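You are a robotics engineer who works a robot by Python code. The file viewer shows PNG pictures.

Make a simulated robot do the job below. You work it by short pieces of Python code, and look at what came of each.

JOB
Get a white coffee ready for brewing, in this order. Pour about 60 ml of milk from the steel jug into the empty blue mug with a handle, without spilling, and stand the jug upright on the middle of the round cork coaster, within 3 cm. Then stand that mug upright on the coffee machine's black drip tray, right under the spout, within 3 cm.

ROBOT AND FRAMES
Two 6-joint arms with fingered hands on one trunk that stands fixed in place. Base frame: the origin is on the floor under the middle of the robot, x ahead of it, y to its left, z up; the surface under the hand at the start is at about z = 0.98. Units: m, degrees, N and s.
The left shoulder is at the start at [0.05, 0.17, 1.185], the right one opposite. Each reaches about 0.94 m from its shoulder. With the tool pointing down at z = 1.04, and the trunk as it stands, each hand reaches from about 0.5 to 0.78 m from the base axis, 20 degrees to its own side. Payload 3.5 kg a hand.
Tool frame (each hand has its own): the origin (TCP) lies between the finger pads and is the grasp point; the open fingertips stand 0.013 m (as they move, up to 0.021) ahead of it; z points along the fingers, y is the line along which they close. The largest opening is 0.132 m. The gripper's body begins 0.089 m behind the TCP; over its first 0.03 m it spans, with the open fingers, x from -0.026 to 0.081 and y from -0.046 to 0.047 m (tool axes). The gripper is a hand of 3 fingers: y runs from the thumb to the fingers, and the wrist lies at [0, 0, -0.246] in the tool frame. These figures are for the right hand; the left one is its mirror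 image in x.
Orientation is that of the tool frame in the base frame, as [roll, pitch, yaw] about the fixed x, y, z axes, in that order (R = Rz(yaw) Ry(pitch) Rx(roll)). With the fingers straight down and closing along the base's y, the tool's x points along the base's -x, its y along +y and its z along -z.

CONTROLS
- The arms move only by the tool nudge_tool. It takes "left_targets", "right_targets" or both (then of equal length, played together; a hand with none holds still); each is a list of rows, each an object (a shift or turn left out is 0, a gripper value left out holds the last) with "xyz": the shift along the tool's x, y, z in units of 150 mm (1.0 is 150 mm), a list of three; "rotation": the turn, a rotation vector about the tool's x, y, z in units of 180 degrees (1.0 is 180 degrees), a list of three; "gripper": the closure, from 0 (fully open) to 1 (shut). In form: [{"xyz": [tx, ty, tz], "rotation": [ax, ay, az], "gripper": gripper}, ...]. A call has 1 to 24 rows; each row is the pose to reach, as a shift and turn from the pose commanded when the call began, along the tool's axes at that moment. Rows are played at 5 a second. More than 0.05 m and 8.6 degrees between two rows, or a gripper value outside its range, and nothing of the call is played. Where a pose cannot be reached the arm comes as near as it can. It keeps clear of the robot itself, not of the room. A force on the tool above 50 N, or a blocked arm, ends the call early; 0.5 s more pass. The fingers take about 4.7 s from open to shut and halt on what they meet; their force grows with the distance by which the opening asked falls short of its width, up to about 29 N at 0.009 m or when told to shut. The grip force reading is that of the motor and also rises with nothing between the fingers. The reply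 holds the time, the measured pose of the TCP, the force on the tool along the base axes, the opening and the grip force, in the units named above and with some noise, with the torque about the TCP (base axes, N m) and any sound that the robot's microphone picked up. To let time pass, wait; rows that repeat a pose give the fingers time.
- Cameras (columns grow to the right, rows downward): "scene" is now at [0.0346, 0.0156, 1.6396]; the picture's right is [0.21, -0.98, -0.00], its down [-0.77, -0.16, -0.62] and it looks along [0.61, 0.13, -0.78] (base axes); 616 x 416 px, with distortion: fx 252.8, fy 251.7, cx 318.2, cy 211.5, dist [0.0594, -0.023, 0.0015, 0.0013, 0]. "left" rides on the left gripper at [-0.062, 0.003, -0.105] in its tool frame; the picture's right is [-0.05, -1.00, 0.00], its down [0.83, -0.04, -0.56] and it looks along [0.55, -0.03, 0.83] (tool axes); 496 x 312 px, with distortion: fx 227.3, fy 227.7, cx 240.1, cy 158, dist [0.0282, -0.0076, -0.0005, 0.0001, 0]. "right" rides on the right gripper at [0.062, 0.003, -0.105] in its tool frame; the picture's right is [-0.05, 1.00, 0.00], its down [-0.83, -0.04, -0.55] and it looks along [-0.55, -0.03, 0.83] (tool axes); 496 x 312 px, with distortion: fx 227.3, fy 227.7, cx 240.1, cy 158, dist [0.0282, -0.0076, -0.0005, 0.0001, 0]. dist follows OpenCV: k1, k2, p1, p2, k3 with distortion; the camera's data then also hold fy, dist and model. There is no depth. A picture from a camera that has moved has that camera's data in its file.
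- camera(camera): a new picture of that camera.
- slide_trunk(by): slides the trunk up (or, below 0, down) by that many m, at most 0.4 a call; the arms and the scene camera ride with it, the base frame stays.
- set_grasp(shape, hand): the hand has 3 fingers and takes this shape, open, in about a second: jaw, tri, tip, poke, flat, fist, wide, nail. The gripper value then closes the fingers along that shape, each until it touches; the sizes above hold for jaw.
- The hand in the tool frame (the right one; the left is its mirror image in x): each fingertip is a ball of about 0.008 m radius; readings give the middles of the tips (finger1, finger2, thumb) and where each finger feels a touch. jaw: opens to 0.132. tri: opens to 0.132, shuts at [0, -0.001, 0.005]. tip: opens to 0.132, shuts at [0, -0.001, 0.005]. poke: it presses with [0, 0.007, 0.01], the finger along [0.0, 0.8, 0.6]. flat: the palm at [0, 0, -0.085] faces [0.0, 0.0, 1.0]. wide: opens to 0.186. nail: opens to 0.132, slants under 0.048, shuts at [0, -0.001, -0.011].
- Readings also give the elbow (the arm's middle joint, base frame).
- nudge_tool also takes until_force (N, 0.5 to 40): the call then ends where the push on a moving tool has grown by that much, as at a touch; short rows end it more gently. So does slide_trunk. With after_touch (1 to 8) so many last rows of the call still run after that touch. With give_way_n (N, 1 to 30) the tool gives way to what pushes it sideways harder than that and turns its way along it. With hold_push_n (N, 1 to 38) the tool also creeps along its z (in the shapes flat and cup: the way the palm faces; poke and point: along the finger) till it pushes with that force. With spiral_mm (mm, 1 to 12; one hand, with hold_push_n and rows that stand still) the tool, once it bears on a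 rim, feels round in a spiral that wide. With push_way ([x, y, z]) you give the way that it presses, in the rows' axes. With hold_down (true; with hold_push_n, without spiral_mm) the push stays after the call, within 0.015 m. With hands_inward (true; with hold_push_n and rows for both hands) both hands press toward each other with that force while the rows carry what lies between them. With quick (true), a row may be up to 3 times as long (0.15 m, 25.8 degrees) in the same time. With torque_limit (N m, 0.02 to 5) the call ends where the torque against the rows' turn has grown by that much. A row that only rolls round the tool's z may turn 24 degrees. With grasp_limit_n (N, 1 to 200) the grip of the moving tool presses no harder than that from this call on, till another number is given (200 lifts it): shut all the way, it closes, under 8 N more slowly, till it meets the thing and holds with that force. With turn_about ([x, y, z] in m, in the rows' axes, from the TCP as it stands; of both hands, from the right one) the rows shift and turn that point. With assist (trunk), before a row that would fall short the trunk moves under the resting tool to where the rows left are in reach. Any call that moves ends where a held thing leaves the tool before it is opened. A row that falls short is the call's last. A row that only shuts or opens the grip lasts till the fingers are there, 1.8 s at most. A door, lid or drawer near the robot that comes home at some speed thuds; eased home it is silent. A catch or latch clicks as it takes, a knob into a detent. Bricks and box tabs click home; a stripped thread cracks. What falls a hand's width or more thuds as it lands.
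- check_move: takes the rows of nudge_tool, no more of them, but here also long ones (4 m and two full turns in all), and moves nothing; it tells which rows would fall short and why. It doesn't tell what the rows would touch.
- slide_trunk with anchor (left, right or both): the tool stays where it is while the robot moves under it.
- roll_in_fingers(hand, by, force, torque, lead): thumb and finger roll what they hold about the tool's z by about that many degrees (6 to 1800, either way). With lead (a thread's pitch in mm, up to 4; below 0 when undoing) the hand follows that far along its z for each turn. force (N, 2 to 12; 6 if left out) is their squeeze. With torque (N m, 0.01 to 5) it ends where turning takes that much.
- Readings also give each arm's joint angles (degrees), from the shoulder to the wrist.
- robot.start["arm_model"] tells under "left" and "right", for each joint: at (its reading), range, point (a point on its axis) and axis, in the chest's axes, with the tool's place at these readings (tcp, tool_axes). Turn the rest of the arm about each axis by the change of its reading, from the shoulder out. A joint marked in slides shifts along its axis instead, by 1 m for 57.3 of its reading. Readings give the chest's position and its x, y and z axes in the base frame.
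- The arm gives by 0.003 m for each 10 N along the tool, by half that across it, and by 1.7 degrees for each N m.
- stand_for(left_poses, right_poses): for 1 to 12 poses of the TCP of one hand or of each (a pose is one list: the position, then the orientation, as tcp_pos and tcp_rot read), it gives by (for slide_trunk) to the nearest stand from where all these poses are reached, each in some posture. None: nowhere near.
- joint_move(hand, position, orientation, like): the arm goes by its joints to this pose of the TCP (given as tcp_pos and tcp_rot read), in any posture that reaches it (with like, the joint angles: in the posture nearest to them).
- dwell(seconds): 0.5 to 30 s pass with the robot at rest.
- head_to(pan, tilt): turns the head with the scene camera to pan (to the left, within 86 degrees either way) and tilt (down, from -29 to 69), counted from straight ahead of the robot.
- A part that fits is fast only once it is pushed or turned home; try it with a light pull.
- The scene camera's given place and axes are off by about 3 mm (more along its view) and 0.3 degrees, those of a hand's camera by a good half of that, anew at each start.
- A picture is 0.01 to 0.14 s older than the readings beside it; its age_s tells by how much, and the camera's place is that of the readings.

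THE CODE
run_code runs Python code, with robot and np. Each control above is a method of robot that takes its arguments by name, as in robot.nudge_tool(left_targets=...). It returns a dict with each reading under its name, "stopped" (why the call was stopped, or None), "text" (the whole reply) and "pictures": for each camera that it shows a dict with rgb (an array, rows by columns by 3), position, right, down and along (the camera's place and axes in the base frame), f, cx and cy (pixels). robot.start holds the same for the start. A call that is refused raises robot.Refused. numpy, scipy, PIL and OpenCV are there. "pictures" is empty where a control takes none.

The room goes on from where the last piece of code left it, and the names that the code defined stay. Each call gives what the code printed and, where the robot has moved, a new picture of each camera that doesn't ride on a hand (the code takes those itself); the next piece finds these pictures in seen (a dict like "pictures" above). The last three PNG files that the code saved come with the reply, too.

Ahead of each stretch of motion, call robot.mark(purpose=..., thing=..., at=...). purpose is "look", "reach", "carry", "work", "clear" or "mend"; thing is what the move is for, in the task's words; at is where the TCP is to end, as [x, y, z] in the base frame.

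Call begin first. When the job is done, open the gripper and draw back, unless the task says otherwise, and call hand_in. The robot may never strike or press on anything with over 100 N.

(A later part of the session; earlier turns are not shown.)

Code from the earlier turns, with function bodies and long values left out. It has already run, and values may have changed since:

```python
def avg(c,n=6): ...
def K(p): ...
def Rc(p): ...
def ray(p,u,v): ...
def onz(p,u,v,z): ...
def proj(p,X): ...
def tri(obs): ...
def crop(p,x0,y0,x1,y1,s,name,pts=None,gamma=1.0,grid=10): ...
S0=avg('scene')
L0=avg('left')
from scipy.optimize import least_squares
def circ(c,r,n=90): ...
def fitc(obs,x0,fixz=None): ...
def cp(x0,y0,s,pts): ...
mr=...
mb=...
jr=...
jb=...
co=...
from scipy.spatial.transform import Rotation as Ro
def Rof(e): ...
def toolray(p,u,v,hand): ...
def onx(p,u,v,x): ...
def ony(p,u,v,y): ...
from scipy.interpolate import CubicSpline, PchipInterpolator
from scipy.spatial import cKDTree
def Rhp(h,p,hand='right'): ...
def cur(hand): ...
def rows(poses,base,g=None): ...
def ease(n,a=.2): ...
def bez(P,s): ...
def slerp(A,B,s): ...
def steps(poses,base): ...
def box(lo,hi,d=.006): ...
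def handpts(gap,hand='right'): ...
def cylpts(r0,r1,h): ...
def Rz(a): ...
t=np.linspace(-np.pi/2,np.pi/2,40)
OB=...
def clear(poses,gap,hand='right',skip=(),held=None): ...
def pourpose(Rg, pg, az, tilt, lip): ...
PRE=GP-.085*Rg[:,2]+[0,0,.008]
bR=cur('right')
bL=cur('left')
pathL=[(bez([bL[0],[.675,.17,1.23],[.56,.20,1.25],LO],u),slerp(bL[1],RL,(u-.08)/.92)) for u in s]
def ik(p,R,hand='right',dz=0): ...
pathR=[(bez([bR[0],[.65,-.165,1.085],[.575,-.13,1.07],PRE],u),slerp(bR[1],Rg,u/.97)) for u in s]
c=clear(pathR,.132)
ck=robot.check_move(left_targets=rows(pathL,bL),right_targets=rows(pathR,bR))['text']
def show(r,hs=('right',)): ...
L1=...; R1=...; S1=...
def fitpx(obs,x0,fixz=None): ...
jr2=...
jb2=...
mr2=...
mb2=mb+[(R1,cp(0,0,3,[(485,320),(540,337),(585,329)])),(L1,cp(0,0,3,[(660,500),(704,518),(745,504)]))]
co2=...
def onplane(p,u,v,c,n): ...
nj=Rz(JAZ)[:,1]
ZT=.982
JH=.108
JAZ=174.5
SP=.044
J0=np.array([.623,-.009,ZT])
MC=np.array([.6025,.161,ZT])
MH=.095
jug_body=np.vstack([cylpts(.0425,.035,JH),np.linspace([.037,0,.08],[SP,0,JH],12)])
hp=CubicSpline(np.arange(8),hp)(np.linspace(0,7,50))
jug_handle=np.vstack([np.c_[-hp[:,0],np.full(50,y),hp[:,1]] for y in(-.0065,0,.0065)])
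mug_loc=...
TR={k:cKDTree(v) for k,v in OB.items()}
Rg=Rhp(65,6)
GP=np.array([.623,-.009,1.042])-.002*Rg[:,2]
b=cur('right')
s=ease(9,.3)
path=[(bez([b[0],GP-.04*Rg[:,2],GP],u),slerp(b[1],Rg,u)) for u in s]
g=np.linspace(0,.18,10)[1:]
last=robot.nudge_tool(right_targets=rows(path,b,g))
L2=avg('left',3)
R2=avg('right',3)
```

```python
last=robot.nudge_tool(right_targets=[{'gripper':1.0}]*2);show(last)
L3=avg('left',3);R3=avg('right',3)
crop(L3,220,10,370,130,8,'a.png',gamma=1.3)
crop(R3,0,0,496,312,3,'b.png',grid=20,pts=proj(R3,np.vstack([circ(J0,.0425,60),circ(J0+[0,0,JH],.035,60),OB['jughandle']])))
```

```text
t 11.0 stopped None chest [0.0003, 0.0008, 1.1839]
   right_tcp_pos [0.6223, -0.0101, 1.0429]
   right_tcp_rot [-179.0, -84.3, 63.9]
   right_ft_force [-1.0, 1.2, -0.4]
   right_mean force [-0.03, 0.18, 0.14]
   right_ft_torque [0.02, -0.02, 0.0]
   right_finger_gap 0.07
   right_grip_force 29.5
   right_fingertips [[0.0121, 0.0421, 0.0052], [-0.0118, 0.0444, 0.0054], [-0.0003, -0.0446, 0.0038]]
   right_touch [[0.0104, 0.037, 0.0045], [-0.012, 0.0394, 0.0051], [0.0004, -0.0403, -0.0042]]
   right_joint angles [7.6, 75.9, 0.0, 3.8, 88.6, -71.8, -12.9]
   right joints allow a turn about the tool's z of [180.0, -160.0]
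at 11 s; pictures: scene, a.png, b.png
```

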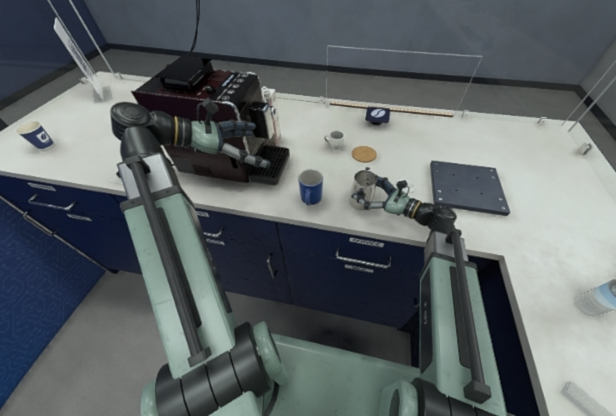

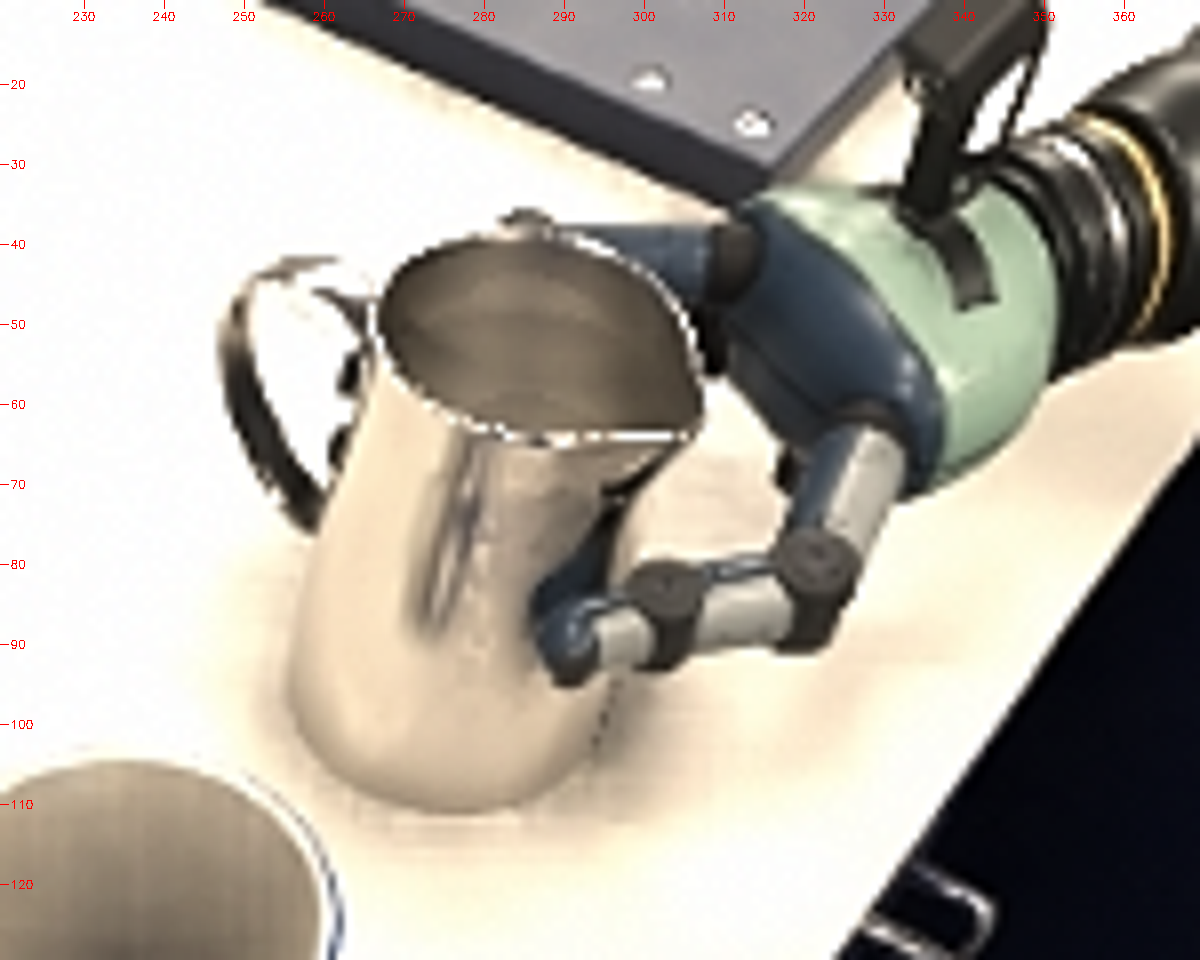

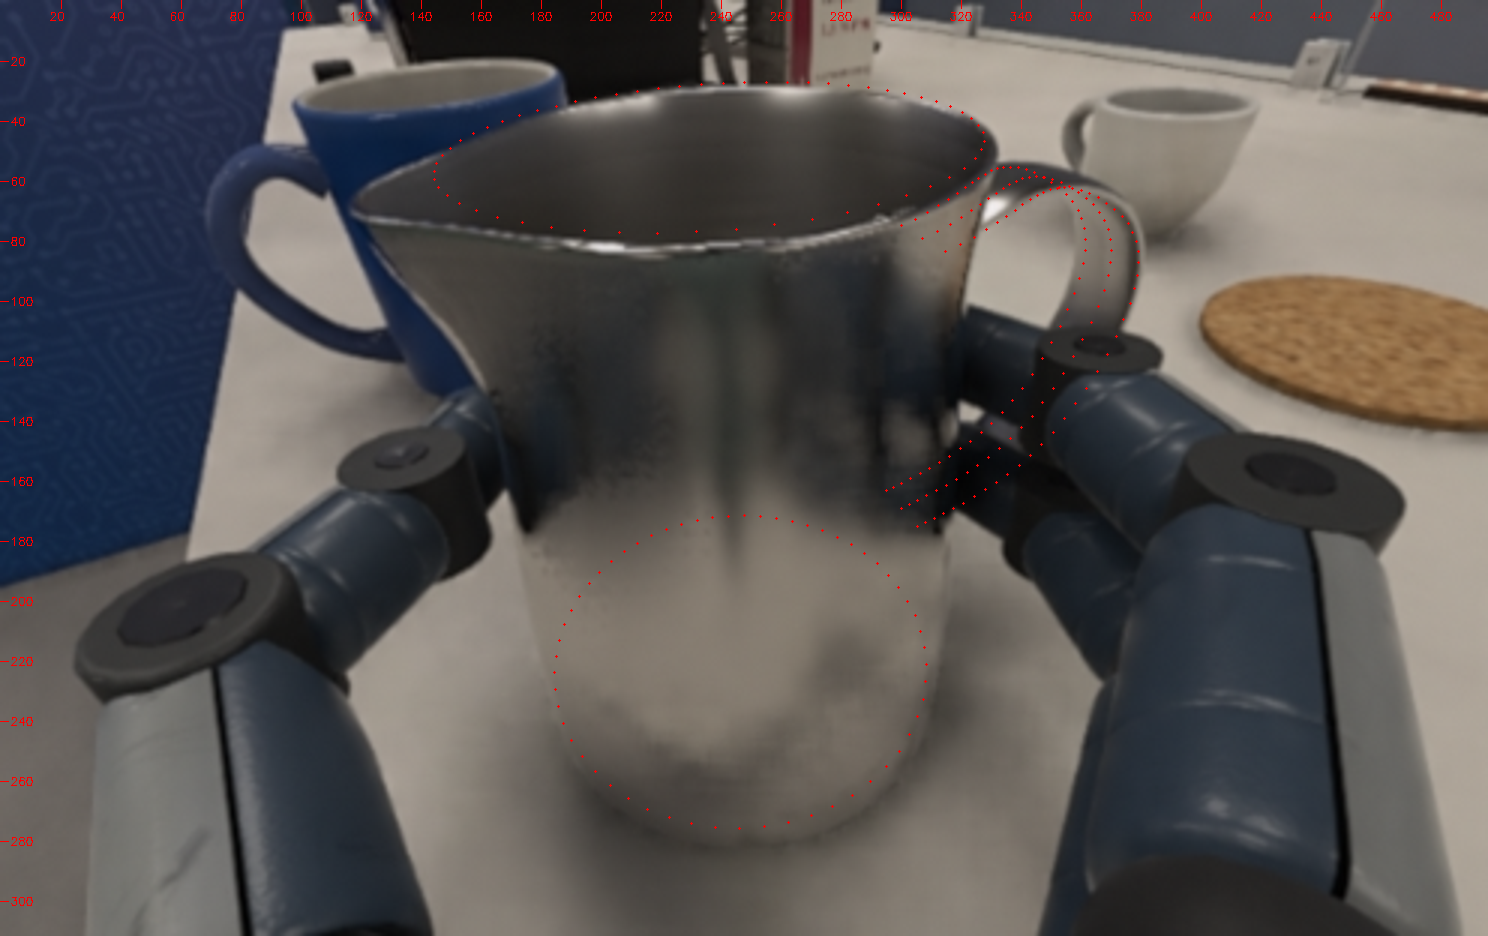

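```python
pg,Rgm=cur('right')
def toolray(p,u,v,pose): return pose[1].T@(p['position']-pose[0]),pose[1].T@ray(p,u,v)
for (u,v),x in [((403,453),.0095),((183,606),.0095),((1098,346),.0215),((1292,473),.0215)]:
    o,d=toolray(R3,u/3-.5,v/3-.5,(pg,Rgm)); print(np.round(o+d*(x-o[0])/d[0],4))
print('rim',fitpx([(R3,cp(0,0,3,[(780,86),(900,95),(975,122),(997,155),(950,200),(800,243),(650,250)])),(L3,cp(220,10,8,[(372,310),(420,252),(520,232),(620,262),(420,402),(520,438)]))],[.623,-.009,1.09,.035]))
print('base',fitpx([(R3,cp(0,0,3,[(560,730),(630,818),(740,845),(850,810),(925,725)])),(L3,cp(220,10,8,[(292,715),(350,785),(460,815),(560,780)]))],[.623,-.009,.982,.042]))
print('spout',tri([(R3,351/3-.5,207/3-.5),(L3,)+cp(220,10,8,[(700,425)])[0]]))
def handpts(gap,hand='right'):
    k=(.132-gap)/(.132-.072)
    ch=np.array([[.025,-.095],[.060,-.052],[.069,-.021],[.074,.005]])*(1-k)+k*np.array([[.025,-.095],[.056,-.052],[.050,-.021],[.0445,.005]])
    seg=np.vstack([np.linspace(a,b,10) for a,b in zip(ch[:-1],ch[1:])]); rr=np.interp(np.arange(30),[0,9,10,19,29],[.012,.013,.013,.011,.008])
    o={}
    o['fingers']=np.vstack([np.c_[np.full(len(seg),x),seg,rr] for x in(-.012,.012)])
    o['thumb']=np.c_[np.zeros(len(seg)),-seg[:,0],seg[:,1],rr]
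    b=box([-.026,-.046,-.14],[.026,.046,-.085]);o['palm']=np.c_[b,np.zeros(len(b))]
    b=box([.026,-.022,-.13],[.081,.022,-.089]);o['cam']=np.c_[b,np.zeros(len(b))]
    o['wrist']=np.array([[0,0,z,.042] for z in np.linspace(-.16,-.246,8)])
    if hand=='left':
        for v in o.values(): v[:,0]*=-1
    return o
# silhouette radius profile from the right camera
ax0=np.array([.6218,-.0098])
for u,v in cp(0,0,3,[(985,200),(972,260),(964,320),(960,400),(950,520),(942,620),(932,700),(370,235),(420,298),(470,360),(497,425),(512,500),(532,610)]):
    d=ray(R3,u,v);o=R3['position'];tt=((ax0-o[:2])@d[:2])/(d[:2]@d[:2]);X=o+d*tt
    print(round(X[2]-ZT,4),round(np.linalg.norm(X[:2]-ax0),4),end=' | ')
```

```text
[ 0.0095 -0.0467 -0.019 ]
[ 0.0095 -0.0587 -0.0497]
[ 0.0215  0.0503 -0.0198]
[ 0.0215  0.0543 -0.0504]
rim (array([ 0.6223, -0.0109,  1.0893,  0.0359]), array([ 0.7,  0.8, -0.2, -0.2,  0.4,  0.9, -0.6, -0.3, -0.5, -0.5, -0.9,
        0. , -0.3]))
base (array([ 0.6222, -0.0108,  0.9815,  0.043 ]), array([-0.4,  0.8,  0.2, -1. ,  0.5,  0. ,  0.2,  0. , -0.7]))
spout (array([ 0.57859118, -0.00782553,  1.08885224]), [array([ 1. , -0.5]), array([0.2, 0.1])])
0.1021 0.0366 | 0.0946 0.0364 | 0.0864 0.0368 | 0.0741 0.0384 | 0.0516 0.0405 | 0.028 0.0428 | 0.004 0.0444 | 0.1046 0.0426 | 0.0957 0.0398 | 0.0853 0.0365 | 0.0739 0.0357 | 0.06 0.0371 | 0.0354 0.0398 |
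at 11 s; pictures: none, as the robot has not moved
```

```python
ZT=.9815;JH=.1075;JAZ=175.5;SP=.0437;J0=np.array([.6222,-.0108,ZT]);RIM=1.0765
def rj(z): return np.interp(z,[0,.03,.055,.074,.092,JH],[.043,.0415,.039,.037,.035,.0357])
jug_body=np.vstack([circ([0,0,z],rj(z),70) for z in np.linspace(0,JH,28)]+[np.linspace([.037,0,.08],[SP,0,JH],12)])
jug_all=np.vstack([jug_body,jug_handle])
Rjt=Rz(JAZ).T@Rgm; pjt=Rz(JAZ).T@(pg-J0)   # tool in jug frame
held=(jug_all-pjt)@Rjt
LIP=np.array([SP,0,JH])
def pourpose(az,tilt,lip):
    Rj=Rz(az)@Ro.from_euler('y',tilt,degrees=True).as_matrix(); return np.array(lip)+Rj@(pjt-LIP),Rj@Rjt
def jugnow():
    p,R=cur('right');Rj=R@Rjt.T;o=p-Rj@pjt;a=Rj[:,2]
    return o,Rj,np.degrees(np.arccos(a[2])),np.degrees(np.arctan2(a[1],a[0])),o+Rj@LIP
gx=np.arange(-.045,.0455,.001);G=np.stack(np.meshgrid(gx,gx,np.arange(.0025,JH,.001),indexing='ij'),-1).reshape(-1,3)
ang=np.abs(np.arctan2(G[:,1],G[:,0]));rin=rj(G[:,2])-.001+.008*np.clip((G[:,2]-.08)/(JH-.08),0,1)*np.clip(1-ang/.7,0,1)
G=G[np.hypot(G[:,0],G[:,1])<rin]
def vol(tl):
    a=np.radians(tl);return ((G-[SP-.001,0,JH])@[-np.sin(a),0,np.cos(a)]<0).sum()*1e-3
print([(tl,round(vol(tl))) for tl in range(30,96,5)])
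AZ=170
def lipat(back,h,lat=0): return np.array([MC[0],MC[1],RIM+h])-back*Rz(AZ)[:,0]+lat*Rz(AZ)[:,1]
for tl in (35,45,50,55,60,65,70,75,80):
    print(tl,[(h,clear([pourpose(AZ,tl,lipat(.016,h))],.072,skip=('jug','jughandle'),held=held)['mug'][0]) for h in(.015,.02,.025,.03,.04,.05,.06)])
```

```text
[(30, 387), (35, 365), (40, 339), (45, 308), (50, 267), (55, 218), (60, 170), (65, 125), (70, 86), (75, 52), (80, 25), (85, 7), (90, 0), (95, 0)]
35 [(0.015, -0.011), (0.02, -0.0117), (0.025, -0.011), (0.03, -0.0116), (0.04, -0.0113), (0.05, -0.0106), (0.06, -0.0009)]
45 [(0.015, -0.0117), (0.02, -0.0128), (0.025, -0.0117), (0.03, -0.0122), (0.04, -0.0115), (0.05, -0.0112), (0.06, -0.0013)]
50 [(0.015, -0.0103), (0.02, -0.0105), (0.025, -0.0106), (0.03, -0.0105), (0.04, -0.0108), (0.05, -0.0096), (0.06, -0.0002)]
55 [(0.015, -0.0078), (0.02, -0.008), (0.025, -0.0082), (0.03, -0.0082), (0.04, -0.0086), (0.05, -0.0062), (0.06, 0.0021)]
60 [(0.015, -0.0047), (0.02, -0.0048), (0.025, -0.005), (0.03, -0.0051), (0.04, -0.0055), (0.05, -0.003), (0.06, 0.0048)]
65 [(0.015, -0.0017), (0.02, -0.0019), (0.025, -0.002), (0.03, -0.0022), (0.04, -0.0024), (0.05, 0.0008), (0.06, 0.0082)]
70 [(0.015, 0.0011), (0.02, 0.0008), (0.025, 0.0007), (0.03, 0.0005), (0.04, 0.0009), (0.05, 0.0045), (0.06, 0.0117)]
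75 [(0.015, 0.0036), (0.02, 0.0034), (0.025, 0.0033), (0.03, 0.0031), (0.04, 0.0042), (0.05, 0.0084), (0.06, 0.0156)]
80 [(0.015, 0.0058), (0.02, 0.0056), (0.025, 0.0055), (0.03, 0.0056), (0.04, 0.0076), (0.05, 0.0124), (0.06, 0.0196)]
at 11 s; pictures: none, as the robot has not moved
```

```python
DEL=8
def pourpose(az,tilt,lip,dl=None):
    dl=DEL if dl is None else dl
    Rj=Rz(az)@Ro.from_euler('y',tilt,degrees=True).as_matrix()@Rz(dl); return np.array(lip)+Rj@(pjt-LIP),Rj@Rjt
thumb=np.array([[0,-.025,-.095],[0,-.0587,-.0497],[0,-.0467,-.019],[0,-.0446,.0038]])
tseg=np.vstack([np.linspace(a,b,10) for a,b in zip(thumb[:-1],thumb[1:])]);trr=np.interp(np.arange(30),[0,9,10,19,29],[.011,.012,.012,.0105,.008])
def tclear(q): return round(float((TR['mug'].query(tseg@q[1].T+q[0])[0]-trr).min()),4),round(float(TR['mug'].query(held@q[1].T+q[0])[0].min()),4)
for dl in(0,8,12):
  for back,lat in[(.022,0),(.019,.010),(.016,.014),(.018,.014),(.013,.018)]:
    print(dl,back,lat,[tclear(pourpose(AZ,tl,lipat(back,.016,lat),dl)) for tl in(52,56,60,65,70,78)])
```

```text
0 0.022 0 [(-0.0053, 0.0072), (-0.0028, 0.0087), (0.0, 0.0101), (0.0032, 0.0119), (0.0064, 0.0136), (0.011, 0.016)]
0 0.019 0.01 [(-0.0021, 0.0066), (0.0002, 0.0082), (0.0025, 0.0098), (0.0054, 0.0116), (0.008, 0.0134), (0.0115, 0.0161)]
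0 0.016 0.014 [(-0.0024, 0.0058), (-0.0001, 0.0076), (0.002, 0.0092), (0.0046, 0.0112), (0.0069, 0.0132), (0.0099, 0.0161)]
0 0.018 0.014 [(-0.0007, 0.0066), (0.0016, 0.0082), (0.0037, 0.0098), (0.0063, 0.0116), (0.0087, 0.0134), (0.0118, 0.016)]
0 0.013 0.018 [(-0.0024, 0.0052), (-0.0004, 0.007), (0.0015, 0.0088), (0.0039, 0.011), (0.0059, 0.013), (0.0085, 0.0162)]
8 0.022 0 [(-0.0019, 0.0073), (0.0005, 0.0087), (0.003, 0.0101), (0.0059, 0.0119), (0.0086, 0.0135), (0.0123, 0.016)]
8 0.019 0.01 [(0.0003, 0.0065), (0.0024, 0.008), (0.0045, 0.0096), (0.007, 0.0116), (0.0093, 0.0134), (0.0121, 0.0161)]
8 0.016 0.014 [(-0.0004, 0.0055), (0.0017, 0.0074), (0.0036, 0.0091), (0.0059, 0.0112), (0.0079, 0.0132), (0.0104, 0.0161)]
8 0.018 0.014 [(0.0014, 0.0066), (0.0034, 0.0081), (0.0054, 0.0097), (0.0077, 0.0116), (0.0098, 0.0134), (0.0123, 0.016)]
8 0.013 0.018 [(-0.0011, 0.0042), (0.0008, 0.0059), (0.0026, 0.0079), (0.0047, 0.0104), (0.0065, 0.013), (0.0087, 0.0161)]
12 0.022 0 [(-0.0005, 0.0073), (0.002, 0.0087), (0.0042, 0.0101), (0.0069, 0.0119), (0.0094, 0.0135), (0.0128, 0.016)]
12 0.019 0.01 [(0.0012, 0.0063), (0.0034, 0.0079), (0.0054, 0.0095), (0.0077, 0.0115), (0.0098, 0.0133), (0.0124, 0.016)]
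12 0.016 0.014 [(0.0002, 0.0048), (0.0022, 0.0067), (0.0042, 0.0086), (0.0063, 0.0109), (0.0082, 0.0131), (0.0105, 0.016)]
12 0.018 0.014 [(0.002, 0.0063), (0.0041, 0.0079), (0.006, 0.0095), (0.0082, 0.0115), (0.0102, 0.0134), (0.0125, 0.016)]
12 0.013 0.018 [(-0.0007, 0.0034), (0.0012, 0.0051), (0.003, 0.0071), (0.0049, 0.0097), (0.0067, 0.0123), (0.0089, 0.0161)]
at 11 s; pictures: none, as the robot has not moved
```

```python
b=cur('right');Q=pourpose(AZ,42,lipat(.037,.024,.016))
n=19;s=ease(n,.25)
sm=lambda x:(lambda y:y*y*(3-2*y))(np.clip(x,0,1))
path=[(bez([b[0],b[0]+[0,0,.06],Q[0]+[0,-.09,.005],Q[0]],u),slerp(b[1],Q[1],np.clip((u-.15)/.85,0,1)**1.4)) for u in s]
c=clear(path,.072,skip=('jug','jughandle'),held=held);print(Q[0],steps(path,b),c,[tclear(q) for q in path[-6:]])
print([round((held@q[1].T+q[0])[:,2].min()-ZT,3) for q in path])
ck=robot.check_move(right_targets=rows(path,b))['text'];print(ck[:60],ik(*Q),ik(*pourpose(AZ,75,lipat(.018,.016,.012))))
if 'every row' in ck and c['mug'][0]>.006:
    robot.mark(purpose='carry',thing='steel jug to the blue mug',at=Q[0].tolist())
    last=robot.nudge_tool(right_targets=rows(path,b));show(last)
    last=robot.dwell(seconds=3);show(last);print(jugnow()[2:])
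    L4=avg('left');R4=avg('right');S4=avg('scene')
    crop(L4,140,40,300,185,7,'a.png',gamma=1.3)
    o,Rj,*_=jugnow()
    crop(R4,0,0,496,312,3,'b.png',grid=20,pts=proj(R4,np.vstack([circ([0,0,0],.043,60),circ([0,0,JH],.0357,60),LIP])@Rj.T+o))
    crop(S4,280,125,370,215,11,'c.png')
```

```text
[0.69934771 0.13456792 1.09516141] (np.float64(0.0164), np.float64(4.31)) {'mug': (0.0118, 'thumb', 18), 'machine': (0.1201, 'held', 18), 'plate': (0.1051, 'palm', 0), 'cup': (0.1115, 'held', 17), 'counter': (0.0013, 'held', 0)} [(0.0299, 0.0412), (0.0251, 0.0345), (0.0211, 0.0292), (0.0164, 0.0238), (0.0135, 0.0207), (0.0125, 0.0197)]
[np.float64(0.001), np.float64(0.005), np.float64(0.011), np.float64(0.019), np.float64(0.027), np.float64(0.033), np.float64(0.037), np.float64(0.04), np.float64(0.042), np.float64(0.043), np.float64(0.043), np.float64(0.043), np.float64(0.042), np.float64(0.041), np.float64(0.04), np.float64(0.04), np.float64(0.039), np.float64(0.039), np.float64(0.039)]
every row is in reach
right fingertips at the last pose, as  {'L': np.float64(0.569), 'yaw': 8, 'pit': -11, 'roll': 101, 'bend': 60} {'L': np.float64(0.563), 'yaw': 9, 'pit': -11, 'roll': 107, 'bend': 66}
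t 15.7 stopped None chest [0.0008, 0.001, 1.1839]
   right_tcp_pos [0.6994, 0.1345, 1.0938]
   right_tcp_rot [84.4, -49.3, 161.1]
   right_ft_force [0.7, -0.3, -3.0]
   right_ft_torque [-0.01, 0.06, 0.0]
   right_finger_gap 0.0698
   right_grip_force 29.1
   right_fingertips [[0.0121, 0.0421, 0.0052], [-0.0118, 0.0444, 0.0054], [-0.0003, -0.0446, 0.0038]]
   right_touch [[0.011, 0.0372, 0.0041], [-0.0123, 0.0394, 0.005], [0.0003, -0.0405, -0.0039]]
   right_joint angles [-8.1, 79.2, 0.0, 8.5, 100.6, -60.2, -55.2]
   right joints allow a turn about the tool's z of [220.0, -110.0]
t 18.7 stopped None chest [0.0008, 0.001, 1.1839]
   right_tcp_pos [0.6992, 0.1349, 1.0947]
   right_tcp_rot [84.0, -48.9, 161.4]
   right_ft_force [1.3, 0.5, -3.5]
   right_mean force [0.04, -0.07, -3.58]
   right_ft_torque [0.02, 0.02, 0.01]
   right_finger_gap 0.0698
   right_grip_force 28.8
   right_fingertips [[0.0121, 0.0421, 0.0052], [-0.0118, 0.0444, 0.0054], [-0.0003, -0.0446, 0.0038]]
   right_touch [[0.0112, 0.0372, 0.0038], [-0.012, 0.0396, 0.0047], [0.0002, -0.0402, -0.0038]]
   right_joint angles [-8.1, 79.1, 0.0, 8.5, 100.9, -60.3, -55.7]
(np.float64(42.108142285449226), np.float64(169.85408152071585), array([0.63600073, 0.13910579, 1.09994176]))
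at 19 s; pictures: scene, a.png, b.png, c.png
```

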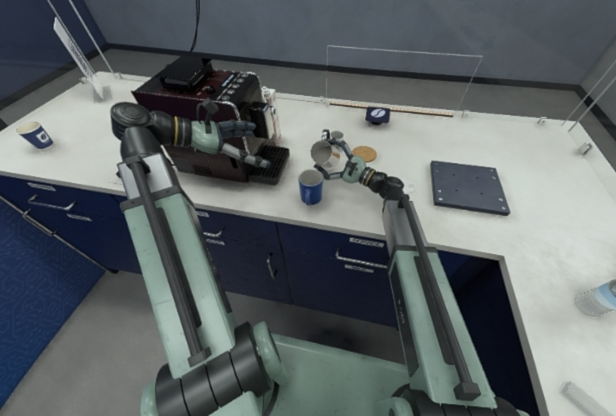

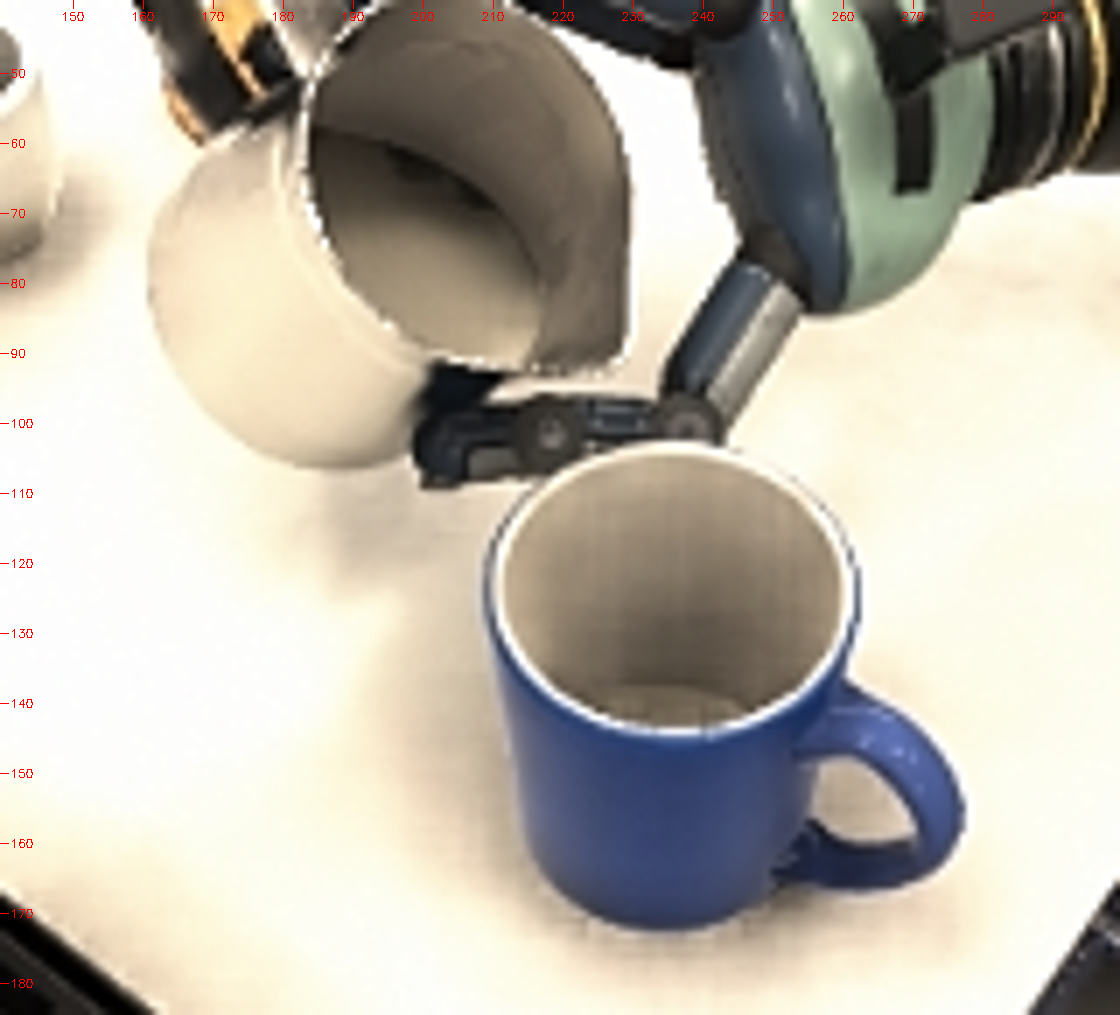

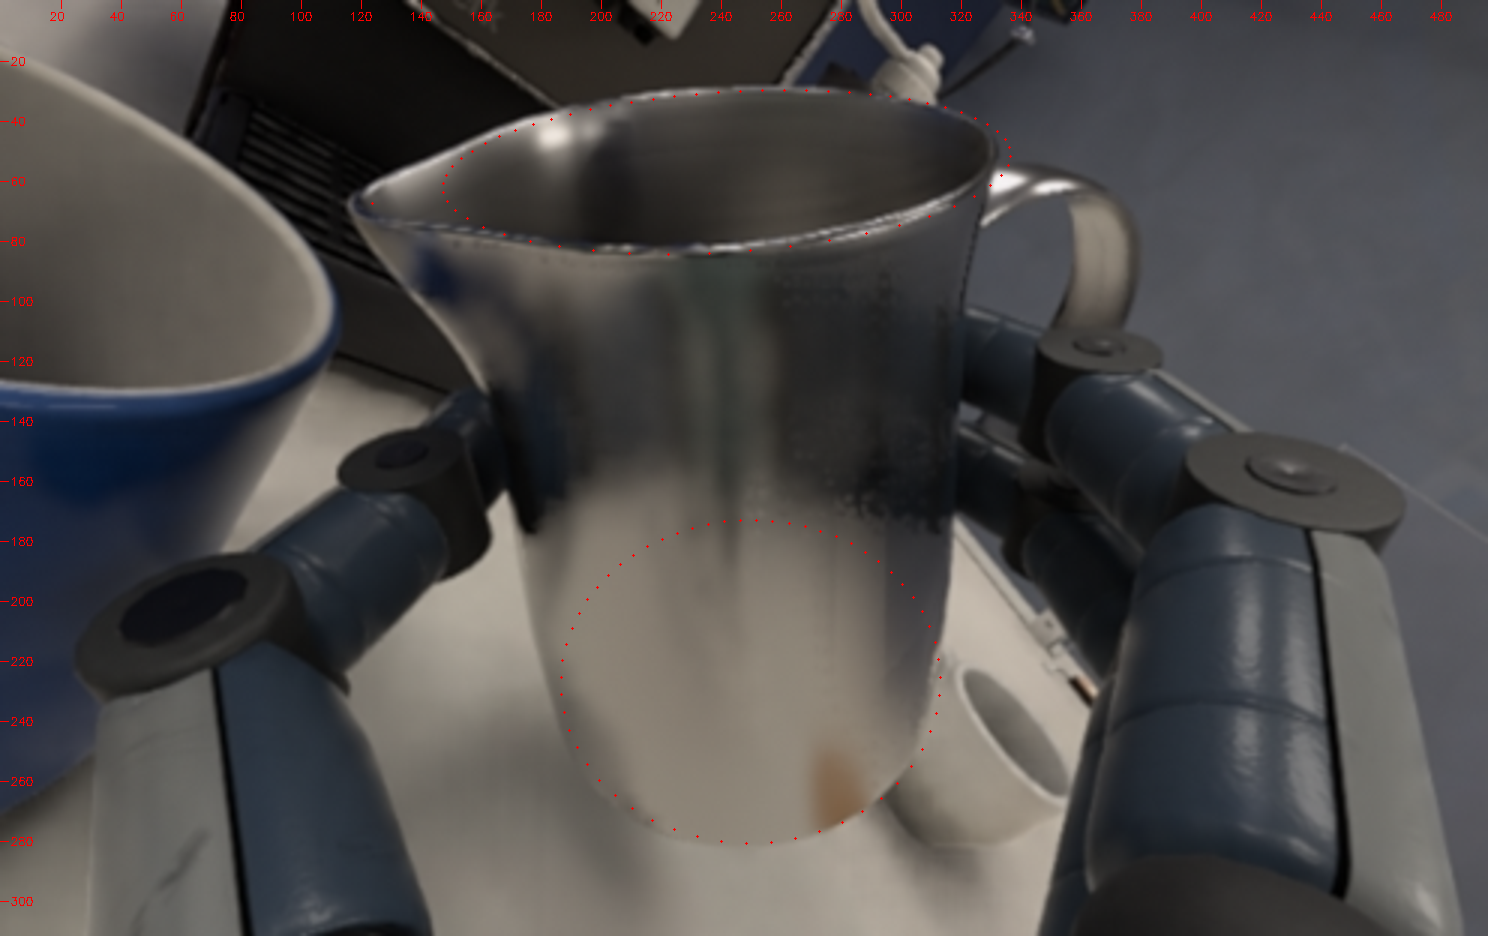

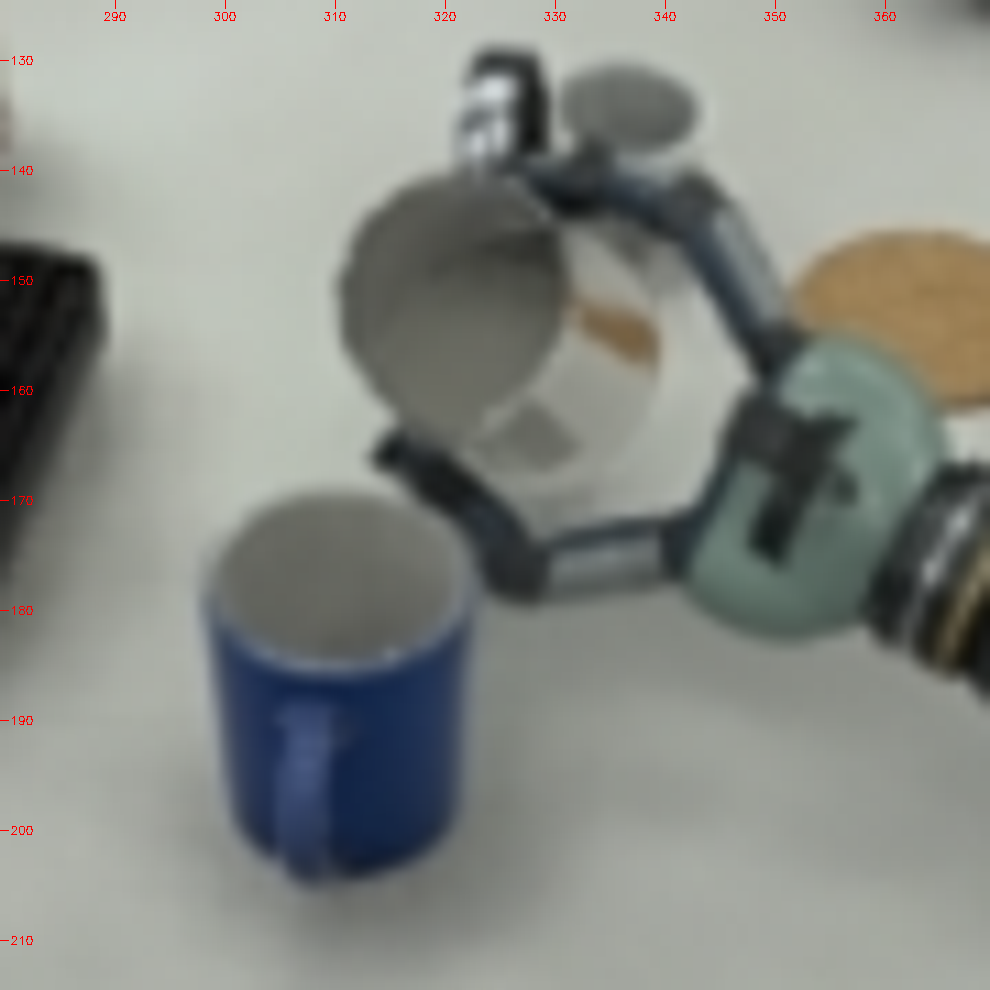

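```python
p4,R4m=cur('right')
print(np.round(Rgm.T@(R3['position']-pg),4),np.round(R4m.T@(R4['position']-p4),4),np.round(Rgm.T@R3['along'],4),np.round(R4m.T@R4['along'],4))
print(L1['position'],L4['position'],L1['along'],L4['along'])
o,Rj,tl,az,lip=jugnow()
def wallhit(p,u,v,o,Rj):
    d=Rj.T@ray(p,u,v);c=Rj.T@(p['position']-o);X=c+np.outer(np.arange(.2,.9,.0002),d)
    f=np.hypot(X[:,0],X[:,1])-(rj(X[:,2])-.001);i=np.where(f<0)[0]
    return o+Rj@X[i[-1]] if len(i) else np.full(3,np.nan)
zs=[wallhit(L4,u,v,o,Rj)[2] for u,v in cp(140,40,7,[(320,128),(380,138),(440,163),(490,200),(525,245),(542,300),(530,355)])]
GW=G@Rj.T+o
print(np.round(zs,4),[(GW[:,2]<z).sum()*1e-3 for z in zs])
print('mug rim',fitpx([(R4,cp(0,0,3,[(10,52),(150,125),(270,215),(340,312),(290,380),(150,405),(20,398)])),(L4,cp(140,40,7,[(483,585),(862,595),(675,742),(672,439)]))],[.604,.161,1.078,.038]))
print('mug inner',fitpx([(L1,cp(200,95,12,[(141,340),(430,122),(721,360),(430,588),(220,190),(640,195),(225,515),(640,522)]))],[.604,.161,1.078,.035],1.075))
print('spout',tri([(R4,349/3-.5,207/3-.5),(L4,)+cp(140,40,7,[(622,362)])[0]]),lip)
print('knuckle',tri([(R4,183/3-.5,606/3-.5),(L4,)+cp(140,40,7,[(688,428)])[0]]),p4+R4m@[.0095,-.0587,-.0497])
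zl=np.nanmedian(zs);sl=GW[np.abs(GW[:,2]-zl)<.0005];from scipy.spatial import ConvexHull
crop(L4,140,25,300,185,7,'a.png',gamma=1.0,pts=proj(L4,np.vstack([np.vstack([circ([0,0,0],.043,60),circ([0,0,JH],.0357,60),LIP])@Rj.T+o,sl[ConvexHull(sl[:,:2]).vertices],circ([MC[0],MC[1],RIM],.039,50)])))
crop(R4,50,0,360,140,4,'b.png',gamma=.5)
```

```text
[ 0.06    0.0029 -0.1046] [ 0.0601  0.0009 -0.1047] [-0.5532 -0.0298  0.8325] [-0.553  -0.0305  0.8327]
[0.4836 0.3316 1.3443] [0.4841 0.3319 1.344 ] [ 0.2589 -0.4149 -0.8723] [ 0.258  -0.4146 -0.8728]
[1.0727 1.0722 1.0715 1.0703 1.0698 1.0695 1.0694] [np.float64(152.733), np.float64(149.684), np.float64(145.468), np.float64(138.144), np.float64(135.191), np.float64(133.086), np.float64(132.6)]
mug rim (array([0.6035, 0.1593, 1.0727, 0.0387]), array([ 0.5, -0.3, -1.8,  0.3, -0. , -0.1, -0.4,  1.7,  0.4, -0.1,  1.5]))
mug inner (array([0.604 , 0.16  , 1.078 , 0.0359]), array([-0. , -0. , -0.1,  0. ,  0. ,  0.1, -0. ,  0.1]))
spout (array([0.63477024, 0.13689784, 1.09973173]), [array([3.8, 0.1]), array([0.6, 0.6])]) [0.63600073 0.13910579 1.09994176]
knuckle (array([0.63393051, 0.1116836 , 1.05988828]), [array([ 6.3, -1.2]), array([0.8, 0.5])]) [0.63406834 0.11114149 1.06006721]
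at 19 s; pictures: a.png, b.png
```

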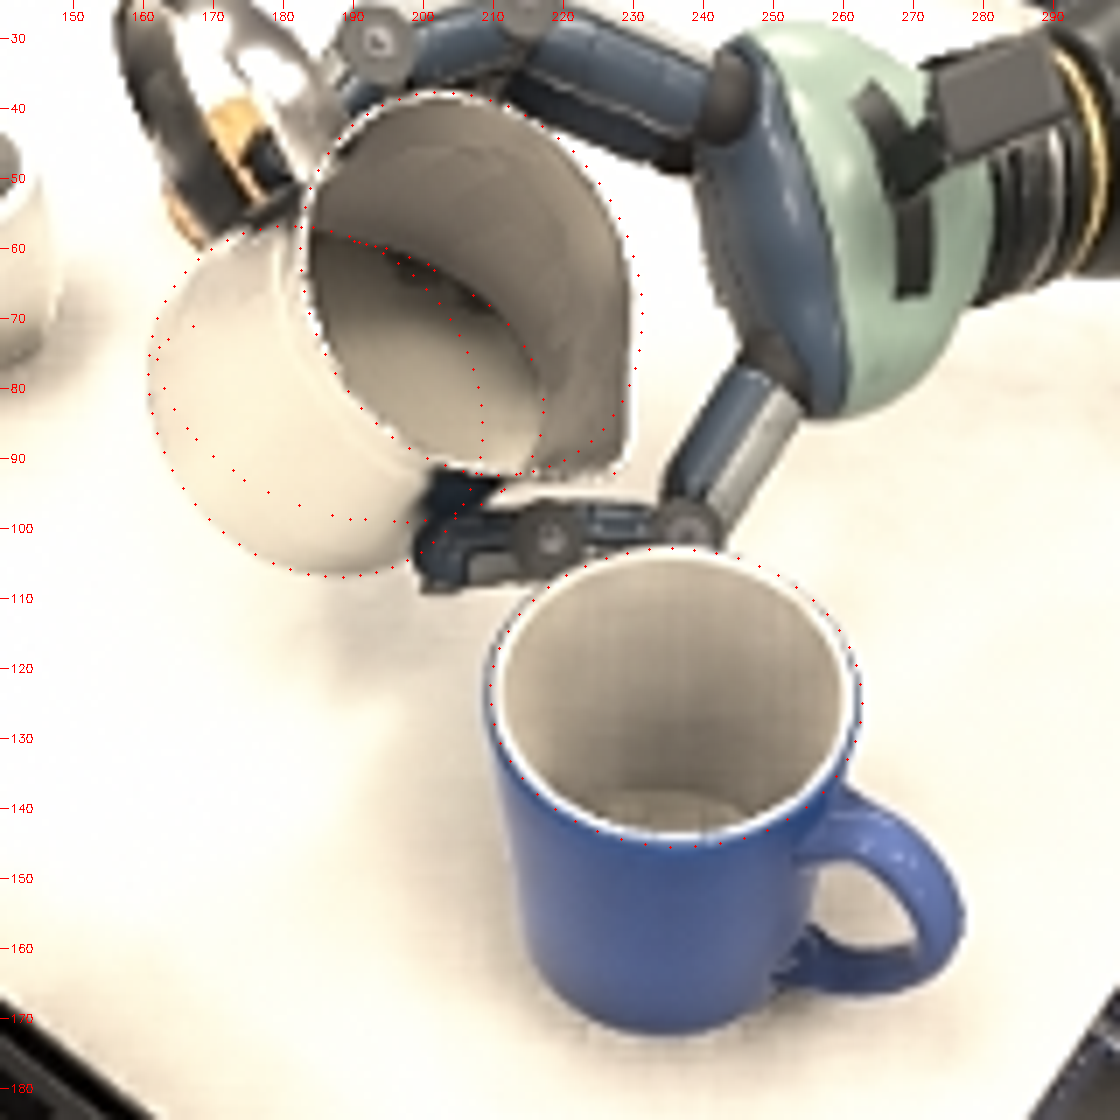

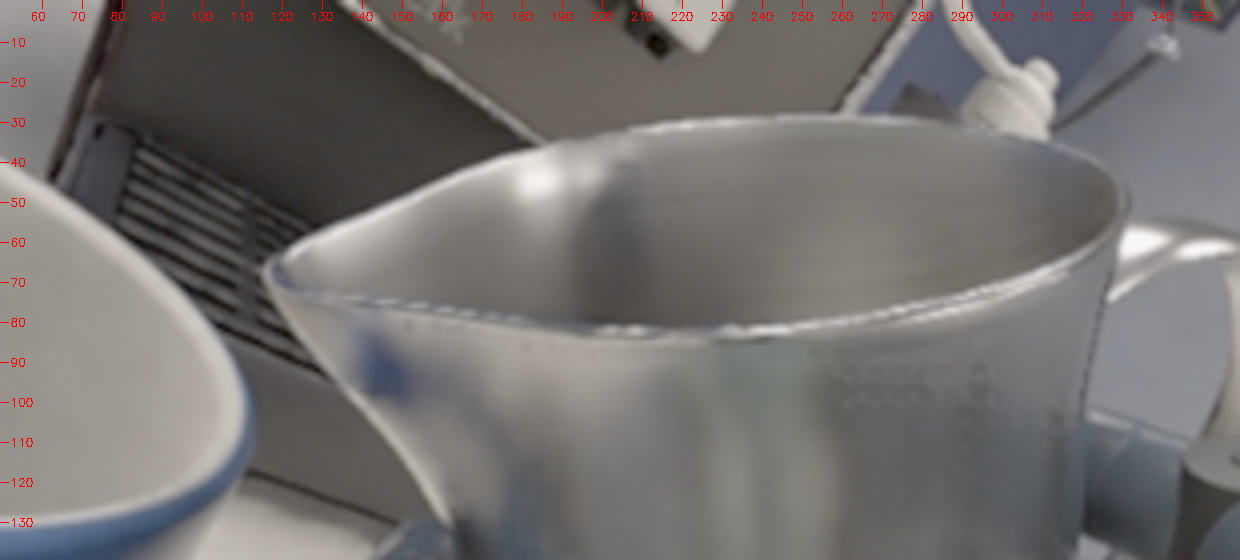

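```python
MC=np.array([.6035,.160,ZT]);RIM=1.0755;OB['mug']=mug_loc+MC;TR['mug']=cKDTree(OB['mug'])
def PP(tl):
    return pourpose(AZ,tl,lipat(np.interp(tl,[42,52,60,65,72,80],[.036,.027,.0195,.018,.017,.017]),np.interp(tl,[42,60,72],[.025,.016,.013]),np.interp(tl,[42,60,70],[.015,.011,.008])))
b=cur('right');tls=42+18*ease(9,.3);path=[PP(x) for x in tls]
print([tclear(q) for q in path],[tclear(PP(x)) for x in(63,66,70,74,78)])
robot.mark(purpose='work',thing='pour about 60 ml of milk from the steel jug into the blue mug',at=PP(71)[0].tolist())
last=robot.nudge_tool(right_targets=rows(path+[path[-1]]*4,b));show(last);print(jugnow()[2:])
def look(n=3):
    global Lx,Rx
    Lx=avg('left',n);Rx=avg('right',n)
    crop(Lx,150,30,300,185,7,'a.png',gamma=1.0)
    crop(Rx,0,0,496,312,3,'b.png',grid=20,gamma=.7)
look();L5,R5=Lx,Rx;J5=jugnow()
```

```text
[(0.011, 0.019), (0.0106, 0.0179), (0.0099, 0.0162), (0.0092, 0.0145), (0.0083, 0.0128), (0.0073, 0.0114), (0.0063, 0.0101), (0.0057, 0.0095), (0.0055, 0.0094)] [(0.0058, 0.0095), (0.0062, 0.0097), (0.0071, 0.0101), (0.0085, 0.0112), (0.0098, 0.0126)]
t 21.4 stopped None chest [0.0007, 0.001, 1.1839]
   right_tcp_pos [0.6819, 0.1425, 1.1043]
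   right_tcp_rot [80.7, -31.5, 163.5]
   right_ft_force [0.4, 0.3, -3.1]
   right_mean force [-0.13, -0.14, -3.44]
   right_ft_torque [0.03, 0.06, 0.02]
   right_finger_gap 0.0698
   right_grip_force 29.1
   right_fingertips [[0.0121, 0.0421, 0.0052], [-0.0118, 0.0444, 0.0054], [-0.0003, -0.0446, 0.0038]]
   right_touch [[0.011, 0.0366, 0.0036], [-0.0124, 0.0385, 0.0048], [-0.0003, -0.04, -0.0044]]
   right_joint angles [-8.8, 78.4, 0.0, 8.1, 105.5, -62.6, -75.8]
   right joints allow a turn about the tool's z of [240.0, -90.0]
(np.float64(59.68368743561882), np.float64(169.9997548037806), array([0.62004787, 0.14654664, 1.09025535]))
at 21 s; pictures: scene, a.png, b.png
```

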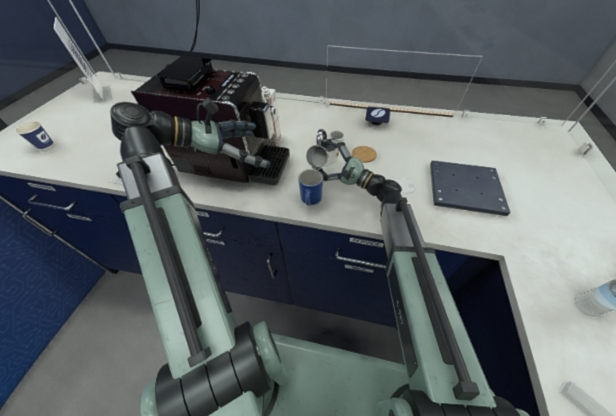

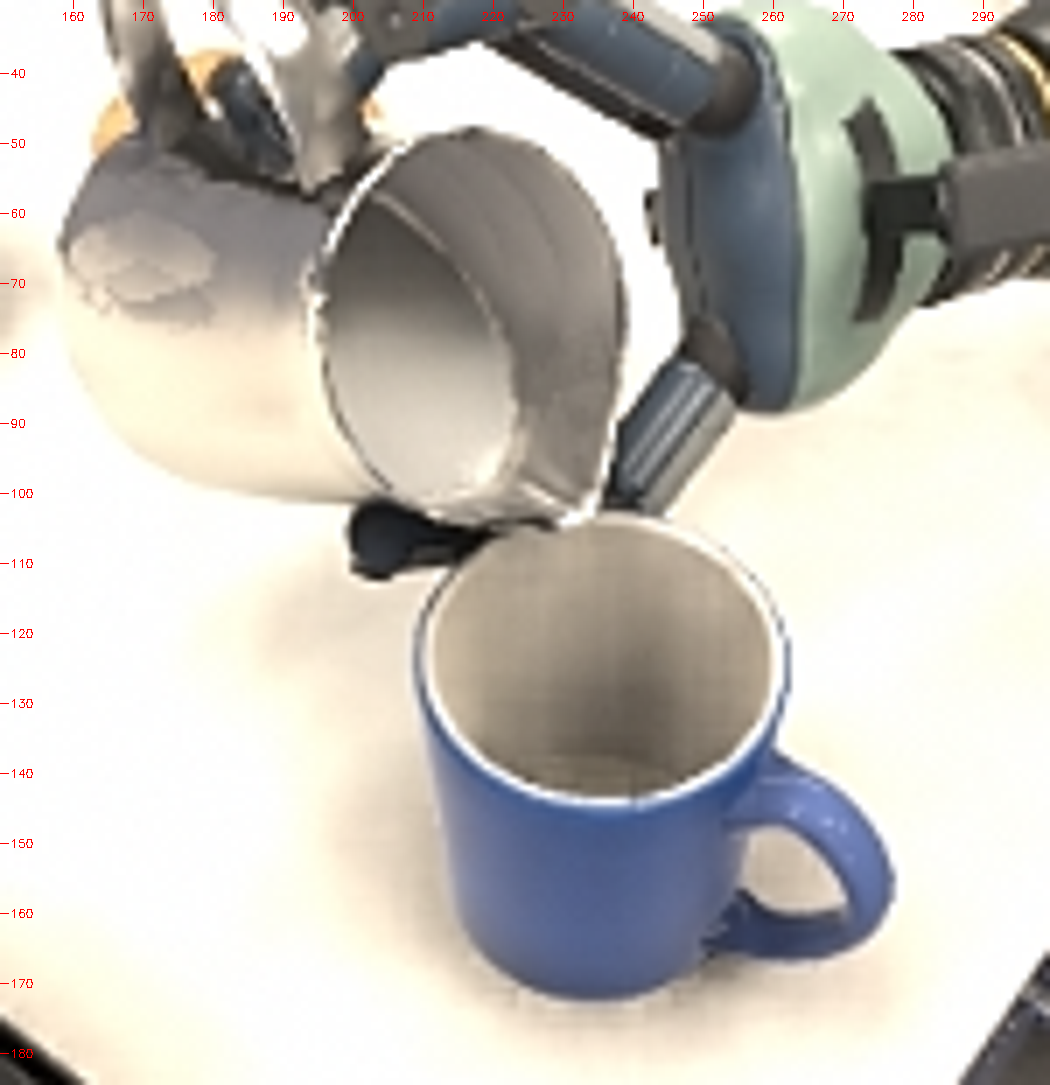

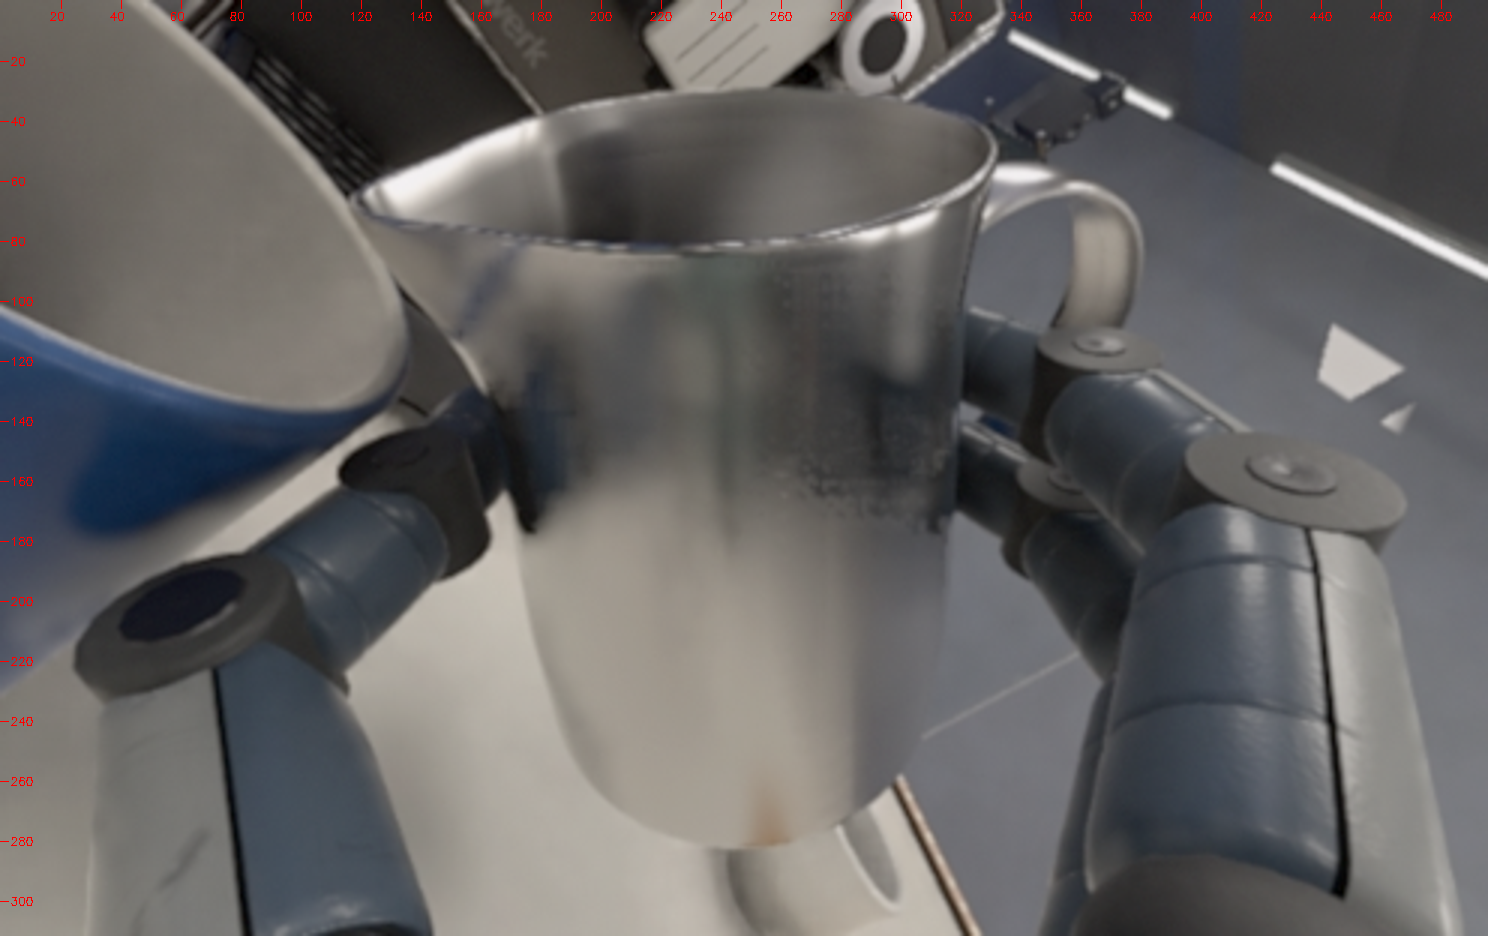

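```python
def jugvol(p,pts,J):
    o,Rj=J[:2];zs=[wallhit(p,u,v,o,Rj)[2] for u,v in pts];GW=G@Rj.T+o
    print('level',np.round(zs,4),'lip',round(J[4][2],4),'ml',[round((GW[:,2]<z).sum()*1e-3) for z in zs])
jugvol(L5,cp(150,30,7,[(372,198),(440,252),(485,315),(512,380),(518,425)]),J5)
print('spout',tri([(R5,350/3-.5,203/3-.5),(L5,)+cp(150,30,7,[(585,520)])[0]]))
b=cur('right');tls=60+8*ease(9,.2);path=[PP(x) for x in tls]
last=robot.nudge_tool(right_targets=rows(path,b));look(1);show(last);print(jugnow()[2:])
L6,R6,J6=Lx,Rx,jugnow()
```

```text
level [1.0875 1.0873 1.0854 1.0843 1.0843] lip 1.0903 ml [149, 149, 136, 129, 129]
spout (array([0.61877999, 0.14589684, 1.0913338 ]), [array([5.4, 1.7]), array([0.8, 0.9])])
t 23.7 stopped None chest [0.0007, 0.001, 1.1839]
   right_tcp_pos [0.6779, 0.1444, 1.1133]
   right_tcp_rot [79.7, -23.3, 164.1]
   right_ft_force [0.5, -0.3, -3.4]
   right_ft_torque [0.05, 0.07, 0.03]
   right_finger_gap 0.0698
   right_grip_force 29.5
   right_fingertips [[0.0121, 0.0421, 0.0052], [-0.0118, 0.0444, 0.0054], [-0.0003, -0.0446, 0.0038]]
   right_touch [[0.0103, 0.0365, 0.004], [-0.0122, 0.0391, 0.0043], [0.0005, -0.0408, -0.0037]]
   right_joint angles [-8.9, 78.6, 0.0, 8.2, 106.4, -64.4, -83.9]
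   right joints allow a turn about the tool's z of [250.0, -80.0]
(np.float64(67.9314533752761), np.float64(170.1325892745802), array([0.61865036, 0.14783896, 1.09056311]))
at 26 s; pictures: scene, a.png, b.png
```

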